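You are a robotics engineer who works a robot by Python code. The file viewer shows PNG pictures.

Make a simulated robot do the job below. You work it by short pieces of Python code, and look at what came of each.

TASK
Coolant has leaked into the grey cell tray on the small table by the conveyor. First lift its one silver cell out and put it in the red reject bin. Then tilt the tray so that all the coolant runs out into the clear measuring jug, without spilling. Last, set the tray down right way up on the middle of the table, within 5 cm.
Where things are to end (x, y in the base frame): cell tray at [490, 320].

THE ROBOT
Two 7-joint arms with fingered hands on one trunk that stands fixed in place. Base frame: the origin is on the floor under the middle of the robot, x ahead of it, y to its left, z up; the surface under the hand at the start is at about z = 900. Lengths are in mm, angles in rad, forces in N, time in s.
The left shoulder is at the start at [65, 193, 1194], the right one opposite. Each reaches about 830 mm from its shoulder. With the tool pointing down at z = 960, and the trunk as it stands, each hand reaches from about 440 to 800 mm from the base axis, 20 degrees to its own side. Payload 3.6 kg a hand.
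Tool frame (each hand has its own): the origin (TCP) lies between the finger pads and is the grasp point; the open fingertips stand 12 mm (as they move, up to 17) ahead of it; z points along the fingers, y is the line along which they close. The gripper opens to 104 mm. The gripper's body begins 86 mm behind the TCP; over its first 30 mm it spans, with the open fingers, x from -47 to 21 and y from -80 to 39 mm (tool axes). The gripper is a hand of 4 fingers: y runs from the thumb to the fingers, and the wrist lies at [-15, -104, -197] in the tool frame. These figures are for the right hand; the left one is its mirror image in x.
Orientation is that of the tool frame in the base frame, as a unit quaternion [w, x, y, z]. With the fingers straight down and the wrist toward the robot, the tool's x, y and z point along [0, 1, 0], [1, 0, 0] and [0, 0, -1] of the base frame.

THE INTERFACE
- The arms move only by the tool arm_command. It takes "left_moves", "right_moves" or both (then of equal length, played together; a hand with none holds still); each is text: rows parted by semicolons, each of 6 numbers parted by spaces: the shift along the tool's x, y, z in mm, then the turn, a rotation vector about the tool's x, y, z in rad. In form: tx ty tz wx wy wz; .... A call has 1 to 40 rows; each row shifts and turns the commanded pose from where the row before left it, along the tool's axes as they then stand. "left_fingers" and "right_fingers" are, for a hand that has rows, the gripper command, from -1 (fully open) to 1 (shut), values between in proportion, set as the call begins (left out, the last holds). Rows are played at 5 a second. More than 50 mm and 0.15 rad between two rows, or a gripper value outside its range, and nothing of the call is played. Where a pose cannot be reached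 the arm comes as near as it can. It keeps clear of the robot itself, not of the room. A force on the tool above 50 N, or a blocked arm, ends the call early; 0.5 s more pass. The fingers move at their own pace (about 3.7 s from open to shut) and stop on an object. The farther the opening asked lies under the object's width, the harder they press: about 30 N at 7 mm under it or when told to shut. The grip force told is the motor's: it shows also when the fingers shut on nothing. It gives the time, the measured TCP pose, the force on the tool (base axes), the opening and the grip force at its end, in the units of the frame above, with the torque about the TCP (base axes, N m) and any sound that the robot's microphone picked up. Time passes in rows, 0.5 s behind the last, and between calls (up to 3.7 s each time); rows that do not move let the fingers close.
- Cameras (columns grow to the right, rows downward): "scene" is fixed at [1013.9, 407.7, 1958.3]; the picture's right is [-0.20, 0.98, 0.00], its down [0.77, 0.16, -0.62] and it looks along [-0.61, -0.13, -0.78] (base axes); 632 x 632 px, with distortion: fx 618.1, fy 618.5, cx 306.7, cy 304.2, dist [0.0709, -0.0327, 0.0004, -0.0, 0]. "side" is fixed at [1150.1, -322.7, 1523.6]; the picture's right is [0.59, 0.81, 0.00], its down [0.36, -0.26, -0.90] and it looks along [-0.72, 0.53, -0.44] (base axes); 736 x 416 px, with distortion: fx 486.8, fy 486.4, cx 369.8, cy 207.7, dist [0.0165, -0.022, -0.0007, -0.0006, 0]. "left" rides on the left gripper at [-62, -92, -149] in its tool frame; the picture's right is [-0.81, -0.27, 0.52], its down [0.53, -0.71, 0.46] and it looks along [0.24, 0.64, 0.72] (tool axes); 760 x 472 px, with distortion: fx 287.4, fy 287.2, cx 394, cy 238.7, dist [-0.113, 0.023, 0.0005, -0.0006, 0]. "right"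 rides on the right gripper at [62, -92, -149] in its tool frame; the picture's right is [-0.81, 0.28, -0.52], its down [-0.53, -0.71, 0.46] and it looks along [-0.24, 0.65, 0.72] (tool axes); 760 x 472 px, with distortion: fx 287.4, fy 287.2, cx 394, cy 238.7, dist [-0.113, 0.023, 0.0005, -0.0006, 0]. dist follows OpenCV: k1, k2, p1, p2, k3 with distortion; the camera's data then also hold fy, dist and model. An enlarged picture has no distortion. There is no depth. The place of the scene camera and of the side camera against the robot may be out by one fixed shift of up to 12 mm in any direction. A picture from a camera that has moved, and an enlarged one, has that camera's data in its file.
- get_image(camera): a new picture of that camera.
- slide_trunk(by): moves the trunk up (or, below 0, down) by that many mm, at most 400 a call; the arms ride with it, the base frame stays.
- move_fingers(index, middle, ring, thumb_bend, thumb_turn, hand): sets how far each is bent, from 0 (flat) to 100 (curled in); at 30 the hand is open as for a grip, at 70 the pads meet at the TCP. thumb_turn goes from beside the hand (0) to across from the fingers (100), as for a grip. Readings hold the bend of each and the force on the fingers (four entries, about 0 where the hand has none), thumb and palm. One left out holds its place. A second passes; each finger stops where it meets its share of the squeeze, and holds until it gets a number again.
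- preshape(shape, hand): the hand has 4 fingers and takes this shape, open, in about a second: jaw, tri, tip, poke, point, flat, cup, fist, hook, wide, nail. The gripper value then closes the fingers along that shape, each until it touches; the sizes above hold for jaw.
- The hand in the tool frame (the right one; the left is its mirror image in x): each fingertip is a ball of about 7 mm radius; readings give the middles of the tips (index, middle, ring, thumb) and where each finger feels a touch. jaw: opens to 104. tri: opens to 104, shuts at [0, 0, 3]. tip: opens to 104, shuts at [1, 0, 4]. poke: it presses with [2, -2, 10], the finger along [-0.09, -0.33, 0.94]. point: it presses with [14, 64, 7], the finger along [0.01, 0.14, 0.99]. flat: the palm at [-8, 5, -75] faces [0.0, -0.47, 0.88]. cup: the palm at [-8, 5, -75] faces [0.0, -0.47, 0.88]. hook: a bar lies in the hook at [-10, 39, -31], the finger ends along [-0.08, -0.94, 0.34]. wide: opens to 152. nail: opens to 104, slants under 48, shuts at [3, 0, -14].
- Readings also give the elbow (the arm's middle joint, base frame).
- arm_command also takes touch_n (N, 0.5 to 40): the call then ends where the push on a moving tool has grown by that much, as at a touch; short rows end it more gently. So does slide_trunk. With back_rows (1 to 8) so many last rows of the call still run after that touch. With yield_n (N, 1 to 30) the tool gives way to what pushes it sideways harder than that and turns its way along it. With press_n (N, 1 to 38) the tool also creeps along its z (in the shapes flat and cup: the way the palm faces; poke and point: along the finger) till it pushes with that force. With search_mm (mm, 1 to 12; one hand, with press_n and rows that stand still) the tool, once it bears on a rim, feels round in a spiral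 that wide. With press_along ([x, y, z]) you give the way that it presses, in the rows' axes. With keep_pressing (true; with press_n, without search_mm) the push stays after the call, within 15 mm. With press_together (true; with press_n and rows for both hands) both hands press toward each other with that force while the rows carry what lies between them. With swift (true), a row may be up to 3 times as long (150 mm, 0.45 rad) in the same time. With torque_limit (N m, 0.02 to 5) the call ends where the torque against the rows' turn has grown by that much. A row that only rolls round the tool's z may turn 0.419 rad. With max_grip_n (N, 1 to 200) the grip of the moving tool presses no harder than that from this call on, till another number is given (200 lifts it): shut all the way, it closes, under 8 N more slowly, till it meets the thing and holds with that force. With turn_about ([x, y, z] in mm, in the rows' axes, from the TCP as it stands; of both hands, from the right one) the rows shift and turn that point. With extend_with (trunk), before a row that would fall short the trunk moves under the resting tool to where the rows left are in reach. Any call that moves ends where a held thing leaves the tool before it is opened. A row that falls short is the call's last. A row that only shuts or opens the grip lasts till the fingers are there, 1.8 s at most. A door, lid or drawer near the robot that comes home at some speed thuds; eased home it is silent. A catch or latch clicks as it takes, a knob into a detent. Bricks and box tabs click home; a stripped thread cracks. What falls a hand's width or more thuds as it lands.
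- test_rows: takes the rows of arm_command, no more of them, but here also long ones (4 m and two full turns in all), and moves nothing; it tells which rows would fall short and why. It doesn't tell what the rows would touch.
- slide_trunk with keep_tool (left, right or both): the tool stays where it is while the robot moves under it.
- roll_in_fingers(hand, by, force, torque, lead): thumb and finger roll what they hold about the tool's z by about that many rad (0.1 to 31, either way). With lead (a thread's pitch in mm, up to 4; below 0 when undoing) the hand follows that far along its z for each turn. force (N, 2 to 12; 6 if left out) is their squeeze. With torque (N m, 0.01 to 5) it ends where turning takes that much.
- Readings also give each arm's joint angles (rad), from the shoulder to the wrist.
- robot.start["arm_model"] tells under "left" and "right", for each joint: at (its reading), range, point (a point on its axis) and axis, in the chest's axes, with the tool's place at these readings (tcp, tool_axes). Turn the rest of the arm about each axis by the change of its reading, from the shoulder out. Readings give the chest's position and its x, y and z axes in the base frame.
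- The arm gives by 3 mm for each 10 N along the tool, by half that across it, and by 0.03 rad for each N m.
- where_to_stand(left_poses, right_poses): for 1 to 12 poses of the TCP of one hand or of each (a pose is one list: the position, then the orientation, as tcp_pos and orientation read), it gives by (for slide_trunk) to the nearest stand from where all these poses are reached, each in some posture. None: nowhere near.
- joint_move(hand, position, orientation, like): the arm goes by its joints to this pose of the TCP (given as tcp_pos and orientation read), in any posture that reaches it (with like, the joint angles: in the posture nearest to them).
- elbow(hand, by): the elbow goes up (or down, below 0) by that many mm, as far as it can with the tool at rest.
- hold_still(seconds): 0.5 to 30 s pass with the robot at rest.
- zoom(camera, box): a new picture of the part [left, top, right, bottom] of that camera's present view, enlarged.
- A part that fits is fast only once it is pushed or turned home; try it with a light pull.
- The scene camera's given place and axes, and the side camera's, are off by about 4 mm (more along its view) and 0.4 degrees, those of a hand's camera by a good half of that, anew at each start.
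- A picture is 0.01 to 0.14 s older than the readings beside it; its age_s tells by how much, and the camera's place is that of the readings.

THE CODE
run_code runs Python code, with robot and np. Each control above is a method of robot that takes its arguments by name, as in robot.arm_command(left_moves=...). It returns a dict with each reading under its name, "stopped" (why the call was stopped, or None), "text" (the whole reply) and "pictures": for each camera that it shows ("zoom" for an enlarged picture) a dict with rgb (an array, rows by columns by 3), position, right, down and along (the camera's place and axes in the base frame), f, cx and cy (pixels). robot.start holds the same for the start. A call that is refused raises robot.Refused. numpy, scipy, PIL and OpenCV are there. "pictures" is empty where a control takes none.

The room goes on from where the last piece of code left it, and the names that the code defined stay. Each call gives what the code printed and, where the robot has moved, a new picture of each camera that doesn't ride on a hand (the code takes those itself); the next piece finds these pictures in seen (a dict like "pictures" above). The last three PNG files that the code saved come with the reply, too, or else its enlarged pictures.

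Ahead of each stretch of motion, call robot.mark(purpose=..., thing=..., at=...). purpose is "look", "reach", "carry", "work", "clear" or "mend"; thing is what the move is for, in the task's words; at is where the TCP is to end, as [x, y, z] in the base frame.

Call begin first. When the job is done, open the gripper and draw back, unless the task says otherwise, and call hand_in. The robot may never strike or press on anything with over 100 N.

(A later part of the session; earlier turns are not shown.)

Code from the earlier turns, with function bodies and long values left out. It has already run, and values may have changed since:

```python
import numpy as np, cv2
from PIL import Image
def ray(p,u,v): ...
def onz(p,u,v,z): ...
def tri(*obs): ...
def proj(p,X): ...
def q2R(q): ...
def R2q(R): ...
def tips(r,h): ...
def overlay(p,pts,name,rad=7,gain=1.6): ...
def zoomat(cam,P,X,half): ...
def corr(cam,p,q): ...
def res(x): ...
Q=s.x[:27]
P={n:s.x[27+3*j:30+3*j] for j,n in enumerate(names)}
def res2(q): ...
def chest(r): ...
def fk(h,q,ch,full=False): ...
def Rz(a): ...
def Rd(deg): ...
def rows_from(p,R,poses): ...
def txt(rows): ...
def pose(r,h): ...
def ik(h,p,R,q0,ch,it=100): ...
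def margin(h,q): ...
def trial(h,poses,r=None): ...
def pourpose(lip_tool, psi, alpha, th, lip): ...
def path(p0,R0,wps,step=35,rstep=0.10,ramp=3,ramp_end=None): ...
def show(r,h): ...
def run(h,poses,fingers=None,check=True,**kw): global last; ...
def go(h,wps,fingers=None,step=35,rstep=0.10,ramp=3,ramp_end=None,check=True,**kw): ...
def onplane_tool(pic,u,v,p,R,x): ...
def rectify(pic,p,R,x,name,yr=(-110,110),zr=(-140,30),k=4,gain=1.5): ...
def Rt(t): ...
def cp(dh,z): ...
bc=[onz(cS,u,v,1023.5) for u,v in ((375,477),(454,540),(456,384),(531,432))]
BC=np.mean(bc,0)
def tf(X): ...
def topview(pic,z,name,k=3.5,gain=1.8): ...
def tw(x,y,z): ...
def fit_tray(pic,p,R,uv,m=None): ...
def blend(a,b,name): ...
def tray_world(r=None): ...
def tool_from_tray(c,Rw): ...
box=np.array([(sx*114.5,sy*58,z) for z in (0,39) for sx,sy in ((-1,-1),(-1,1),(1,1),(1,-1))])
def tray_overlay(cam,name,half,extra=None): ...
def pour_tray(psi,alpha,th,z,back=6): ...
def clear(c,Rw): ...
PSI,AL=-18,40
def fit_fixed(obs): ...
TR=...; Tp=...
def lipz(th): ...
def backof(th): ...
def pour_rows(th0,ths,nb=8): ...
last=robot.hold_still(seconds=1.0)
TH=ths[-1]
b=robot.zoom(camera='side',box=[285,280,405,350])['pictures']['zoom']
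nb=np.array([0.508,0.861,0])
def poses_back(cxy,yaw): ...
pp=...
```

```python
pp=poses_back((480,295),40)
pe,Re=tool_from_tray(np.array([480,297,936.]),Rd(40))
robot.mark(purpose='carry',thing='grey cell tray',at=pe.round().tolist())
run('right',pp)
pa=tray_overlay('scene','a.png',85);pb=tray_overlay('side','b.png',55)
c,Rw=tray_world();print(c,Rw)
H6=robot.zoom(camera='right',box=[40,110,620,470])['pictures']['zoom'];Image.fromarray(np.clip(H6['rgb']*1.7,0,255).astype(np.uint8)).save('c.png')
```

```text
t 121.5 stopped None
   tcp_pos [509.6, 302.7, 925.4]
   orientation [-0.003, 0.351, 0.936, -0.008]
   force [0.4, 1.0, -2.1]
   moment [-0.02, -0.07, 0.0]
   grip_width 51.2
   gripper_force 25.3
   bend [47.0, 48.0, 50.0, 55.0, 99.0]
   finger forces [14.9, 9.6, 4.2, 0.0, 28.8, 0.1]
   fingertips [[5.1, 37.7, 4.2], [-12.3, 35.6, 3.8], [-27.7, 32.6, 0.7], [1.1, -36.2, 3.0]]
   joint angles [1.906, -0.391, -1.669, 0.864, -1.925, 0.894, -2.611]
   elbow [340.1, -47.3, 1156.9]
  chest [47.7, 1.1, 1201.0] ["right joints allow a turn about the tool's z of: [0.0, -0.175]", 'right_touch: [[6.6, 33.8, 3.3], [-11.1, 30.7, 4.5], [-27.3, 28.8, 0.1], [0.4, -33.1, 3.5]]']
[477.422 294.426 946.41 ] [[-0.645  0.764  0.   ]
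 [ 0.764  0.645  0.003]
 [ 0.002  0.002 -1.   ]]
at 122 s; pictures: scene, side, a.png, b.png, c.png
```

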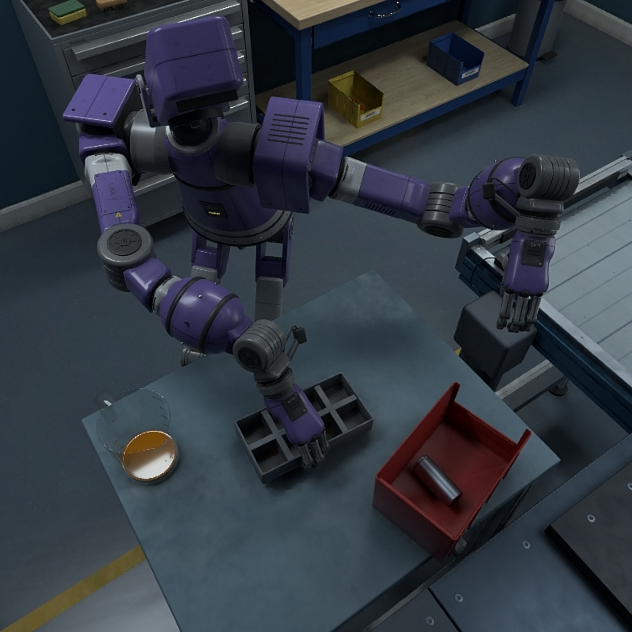

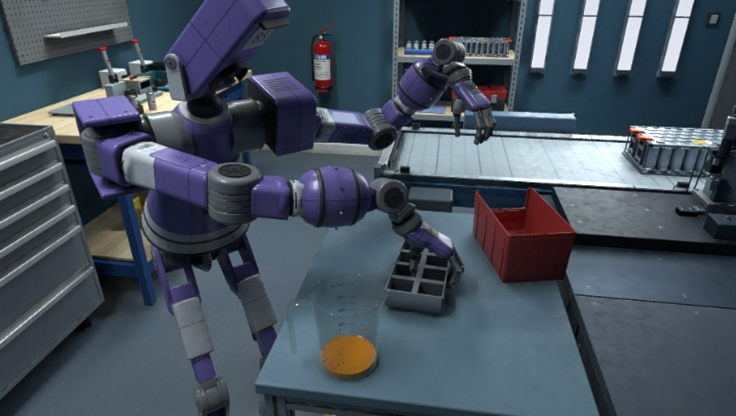

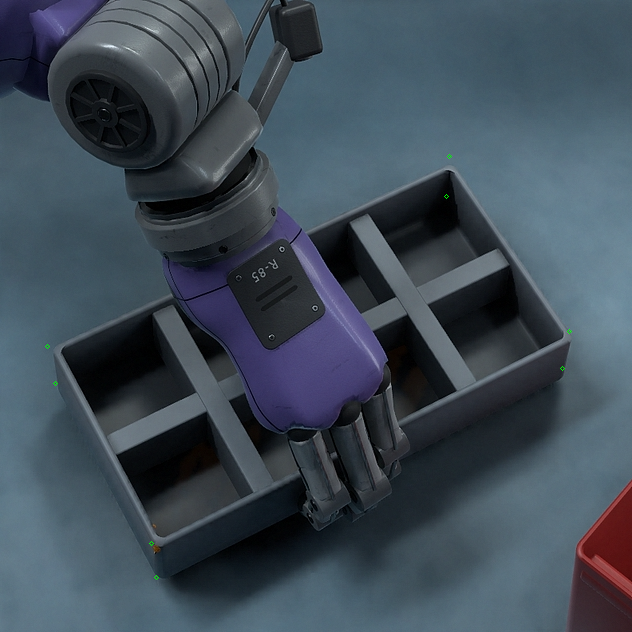

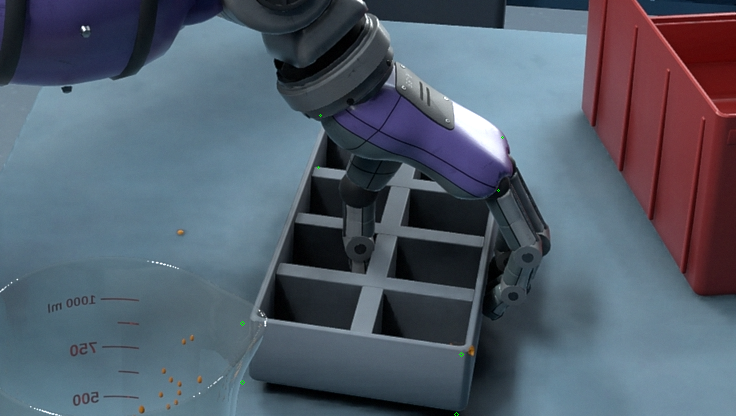

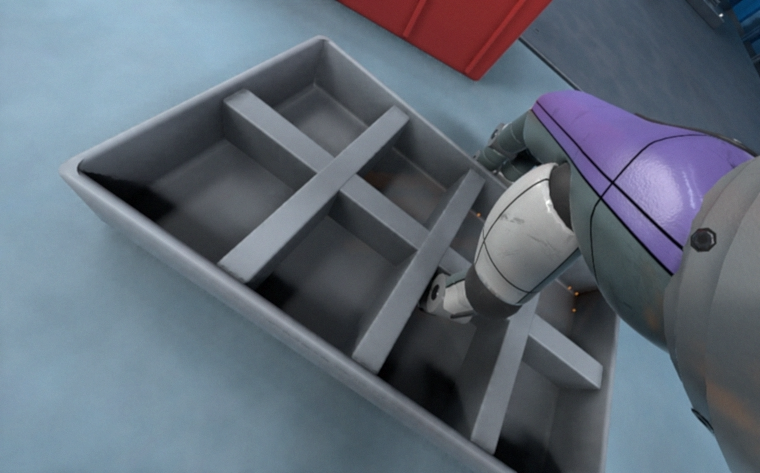

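```python
p,R=pose(last,'right')
r=go('right',[(p+[0,0,-14],R)],step=2.5,ramp=0,touch_n=3.5)
c,Rw=tray_world();print(c)
pb=tray_overlay('side','b.png',55,c+[0,0,-25])
p,R=pose(last,'right')
for end,yw in (([440,20,1170],15),([430,-80,1170],10),([420,-150,1150],0)):
    wp=[(p+[0,0,45],R),(p+[-25,-45,150],Rd(42)),([455,140,1150],Rd(28)),(end,Rd(yw))]
    print(end,trial('right',path(p,R,wp,step=30),last)[:150])
```

```text
t 123.3 stopped stopped in row 6 (right hand): the force on the tool changed by as much as was asked; the commanded pose now lies on the row's line, as far along as the tool got
   tcp_pos [509.5, 304.0, 918.2]
   orientation [-0.003, 0.351, 0.936, -0.007]
   force [-0.4, -0.1, -1.7]
   moment [0.04, -0.02, -0.02]
   grip_width 51.2
   gripper_force 25.8
   bend [47.0, 48.0, 50.0, 55.0, 99.0]
   finger forces [15.3, 9.8, 4.1, 0.0, 28.9, 0.0]
   fingertips [[5.1, 37.7, 4.2], [-12.3, 35.6, 3.8], [-27.7, 32.6, 0.7], [1.1, -36.2, 3.0]]
   joint angles [1.894, -0.393, -1.679, 0.859, -1.934, 0.88, -2.606]
   elbow [339.6, -45.7, 1155.2]
  chest [47.6, 0.9, 1201.0] ["right joints allow a turn about the tool's z of: [0.0, -0.175]", "stopped in row 6 (right hand): the force on the tool changed by as much as was asked; the commanded pose now lies on the row's line, as far along as the tool got", 'right_touch: [[5.9, 34.1, 3.4], [-10.7, 30.4, 4.3], [-26.2, 29.5, -0.5], [1.6, -33.6, 3.8]]']
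[477.307 295.687 939.172]
[440, 20, 1170] every row is in reach
[430, -80, 1170] every row is in reach
[420, -150, 1150] every row is in reach
at 123 s; pictures: scene, side, b.png
```

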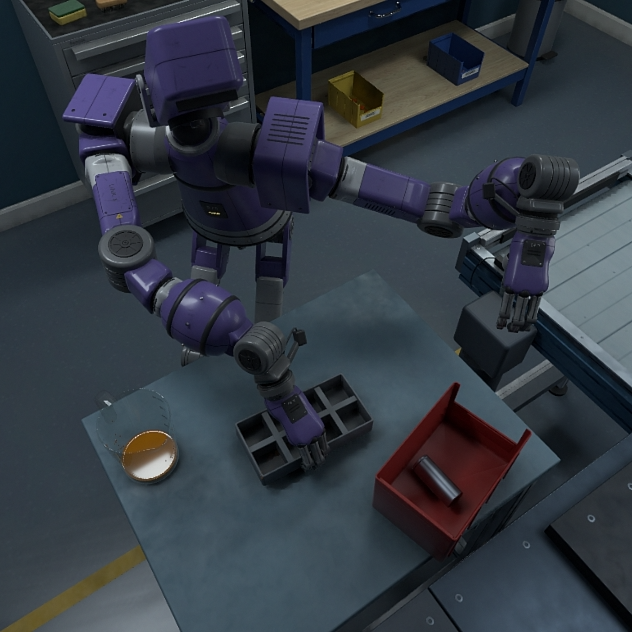

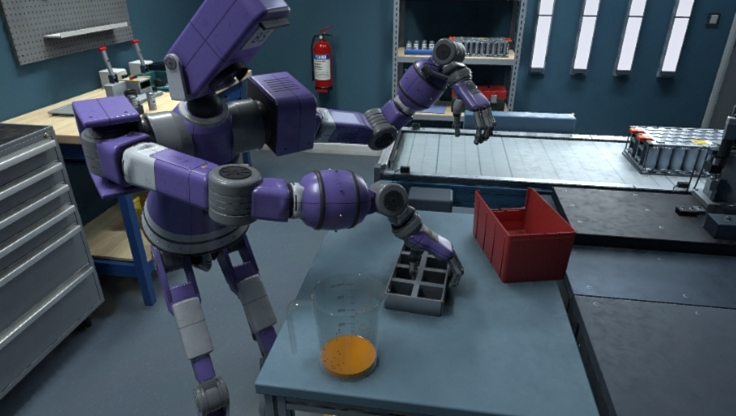

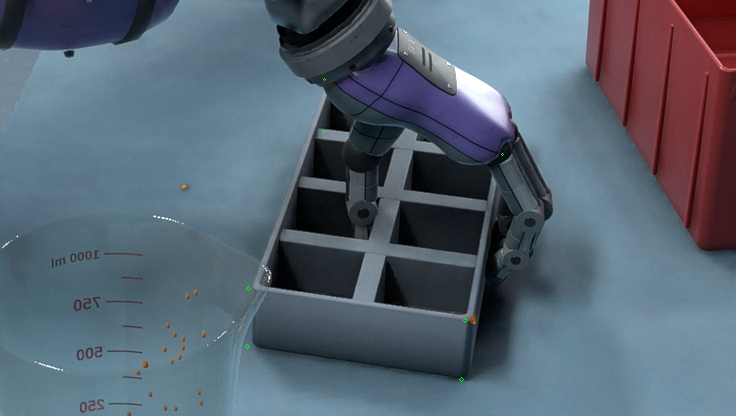

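```python
robot.mark(purpose='clear',thing='grey cell tray',at=[440,20,1170])
p,R=pose(last,'right')
run('right',[(p,R)],fingers=-0.65,check=False)
p,R=pose(last,'right')
go('right',[(p+[0,0,45],R),(p+[-25,-45,150],Rd(42)),([455,140,1150],Rd(28)),([440,20,1170],Rd(15))],fingers=-1,step=30)
F1=robot.zoom(camera='scene',box=[215,340,395,520])['pictures']['zoom']
F2=robot.zoom(camera='side',box=[240,190,620,405])['pictures']['zoom']
F3=robot.zoom(camera='scene',box=[20,340,260,580])['pictures']['zoom']
```

```text
t 124.9 stopped None
   tcp_pos [508.6, 303.8, 917.7]
   orientation [-0.003, 0.351, 0.936, -0.008]
   force [0.5, -0.2, -0.2]
   moment [0.02, 0.04, -0.04]
   grip_width 87.7
   gripper_force 0.2
   bend [37.0, 37.0, 37.0, 36.0, 98.0]
   finger forces [0.0, 0.0, 0.0, 0.1, 0.1, 0.0]
   fingertips [[5.4, 50.7, 4.1], [-11.1, 49.9, 3.7], [-27.3, 49.9, 0.7], [-0.3, -51.3, 3.3]]
   joint angles [1.894, -0.393, -1.681, 0.862, -1.934, 0.883, -2.604]
   elbow [339.6, -45.7, 1155.2]
  chest [47.6, 1.0, 1201.1] ["right joints allow a turn about the tool's z of: [0.0, -0.175]"]
t 129.0 stopped None
   tcp_pos [440.2, 20.1, 1170.5]
   orientation [-0.001, 0.608, 0.794, 0.001]
   force [0.1, 0.1, -0.4]
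   moment [-0.04, 0.02, -0.01]
   grip_width 97.5
   gripper_force 0.2
   bend [30.0, 30.0, 30.0, 35.0, 97.0]
   finger forces [0.1, 0.0, 0.0, 0.1, 0.0, 0.0]
   fingertips [[5.8, 58.7, 3.6], [-11.2, 58.1, 4.1], [-26.9, 59.5, 1.2], [-0.6, -59.2, 1.2]]
   joint angles [2.454, 0.468, -1.429, 2.014, -1.702, 1.532, -1.826]
   elbow [328.7, -305.2, 1315.7]
  chest [47.7, 1.1, 1200.9] ["right joints allow a turn about the tool's z of: [2.443, -0.873]"]
at 130 s; pictures: scene, side, 259_zoom.png, 260_zoom.png, 261_zoom.png
```

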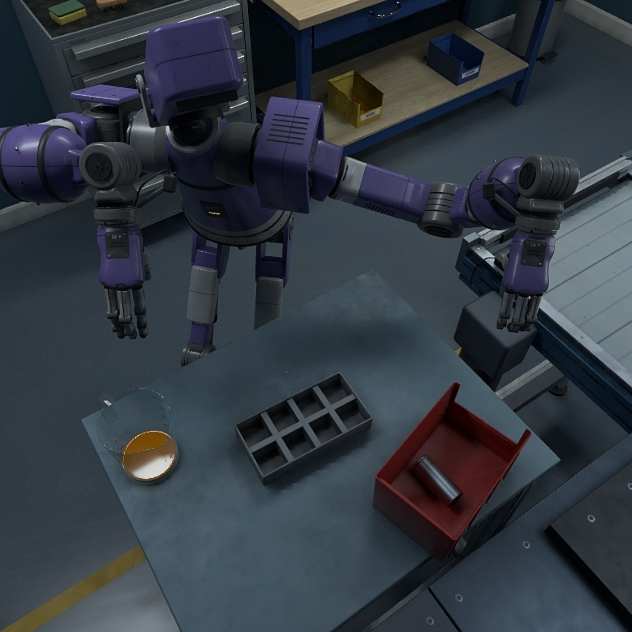

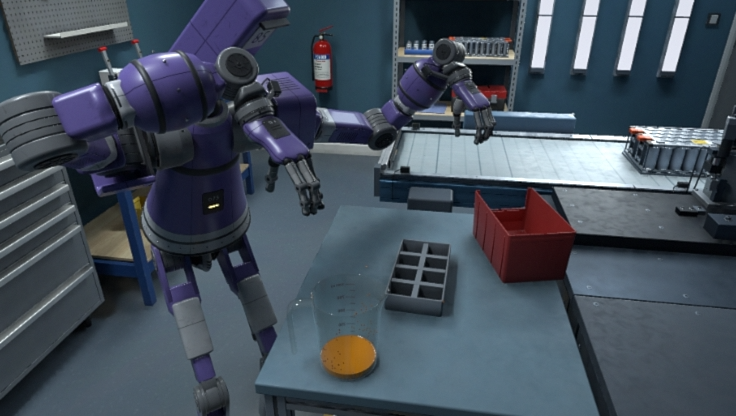

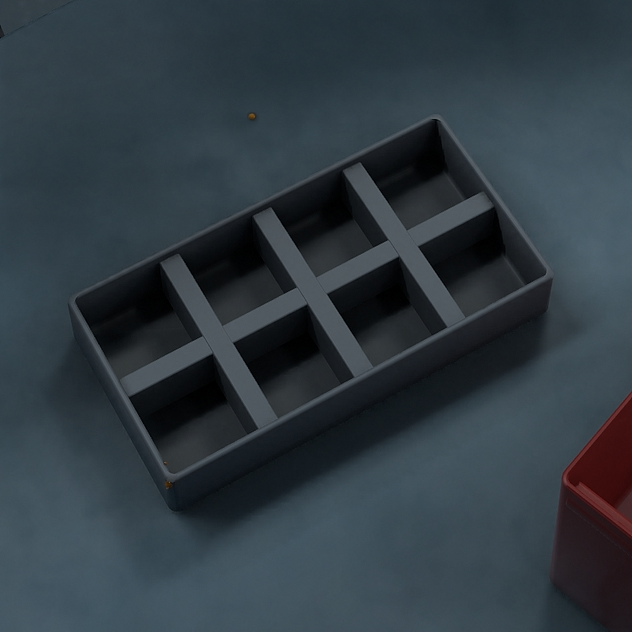

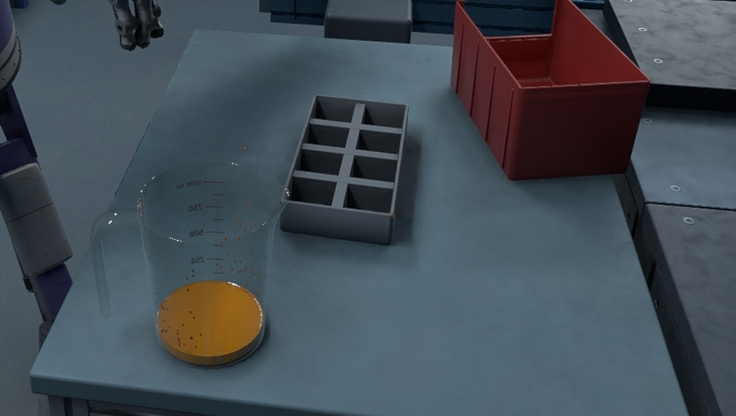

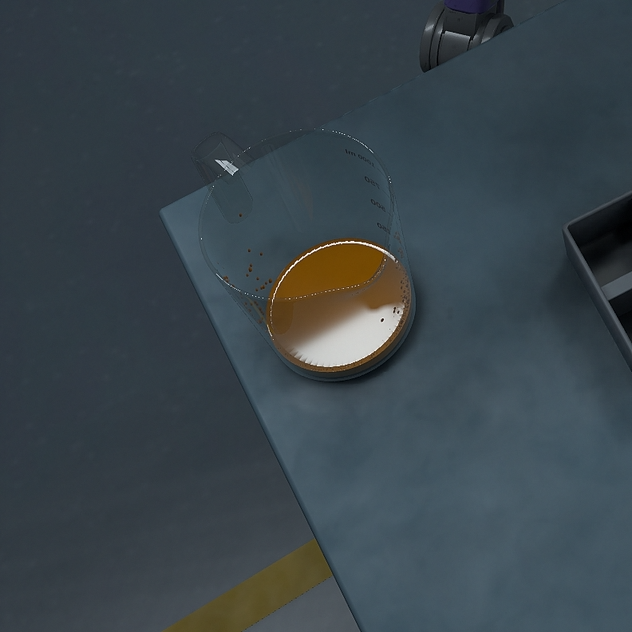

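```python
cF=corr('scene',F1,Q)
cs=np.array([onz(cF,u,v,937) for u,v in ((68,299),(170,479),(553,275),(438,114))]);m=cs.mean(0);print(m,np.hypot(m[0]-490,m[1]-320))
print(tri((cF,313,293),(corr('side',F2,Q),349,151)))
print('bin shift',onz(cF,561,477,1023)-P['b1'],BC-np.mean([P[k] for k in ('b1','b2','b3','b4')],0))
```

```text
[476.815 295.672 937.   ] 27.67094615496064
(array([478.067, 296.425, 934.342]), [0.9550785003293625, 0.9550785003292913])
bin shift [4.129 4.427 0.389] [ 4.695  3.97  -0.144]
at 130 s; pictures: none, as the robot has not moved
```

Request:
hand_in()

```text
Handed in.
```

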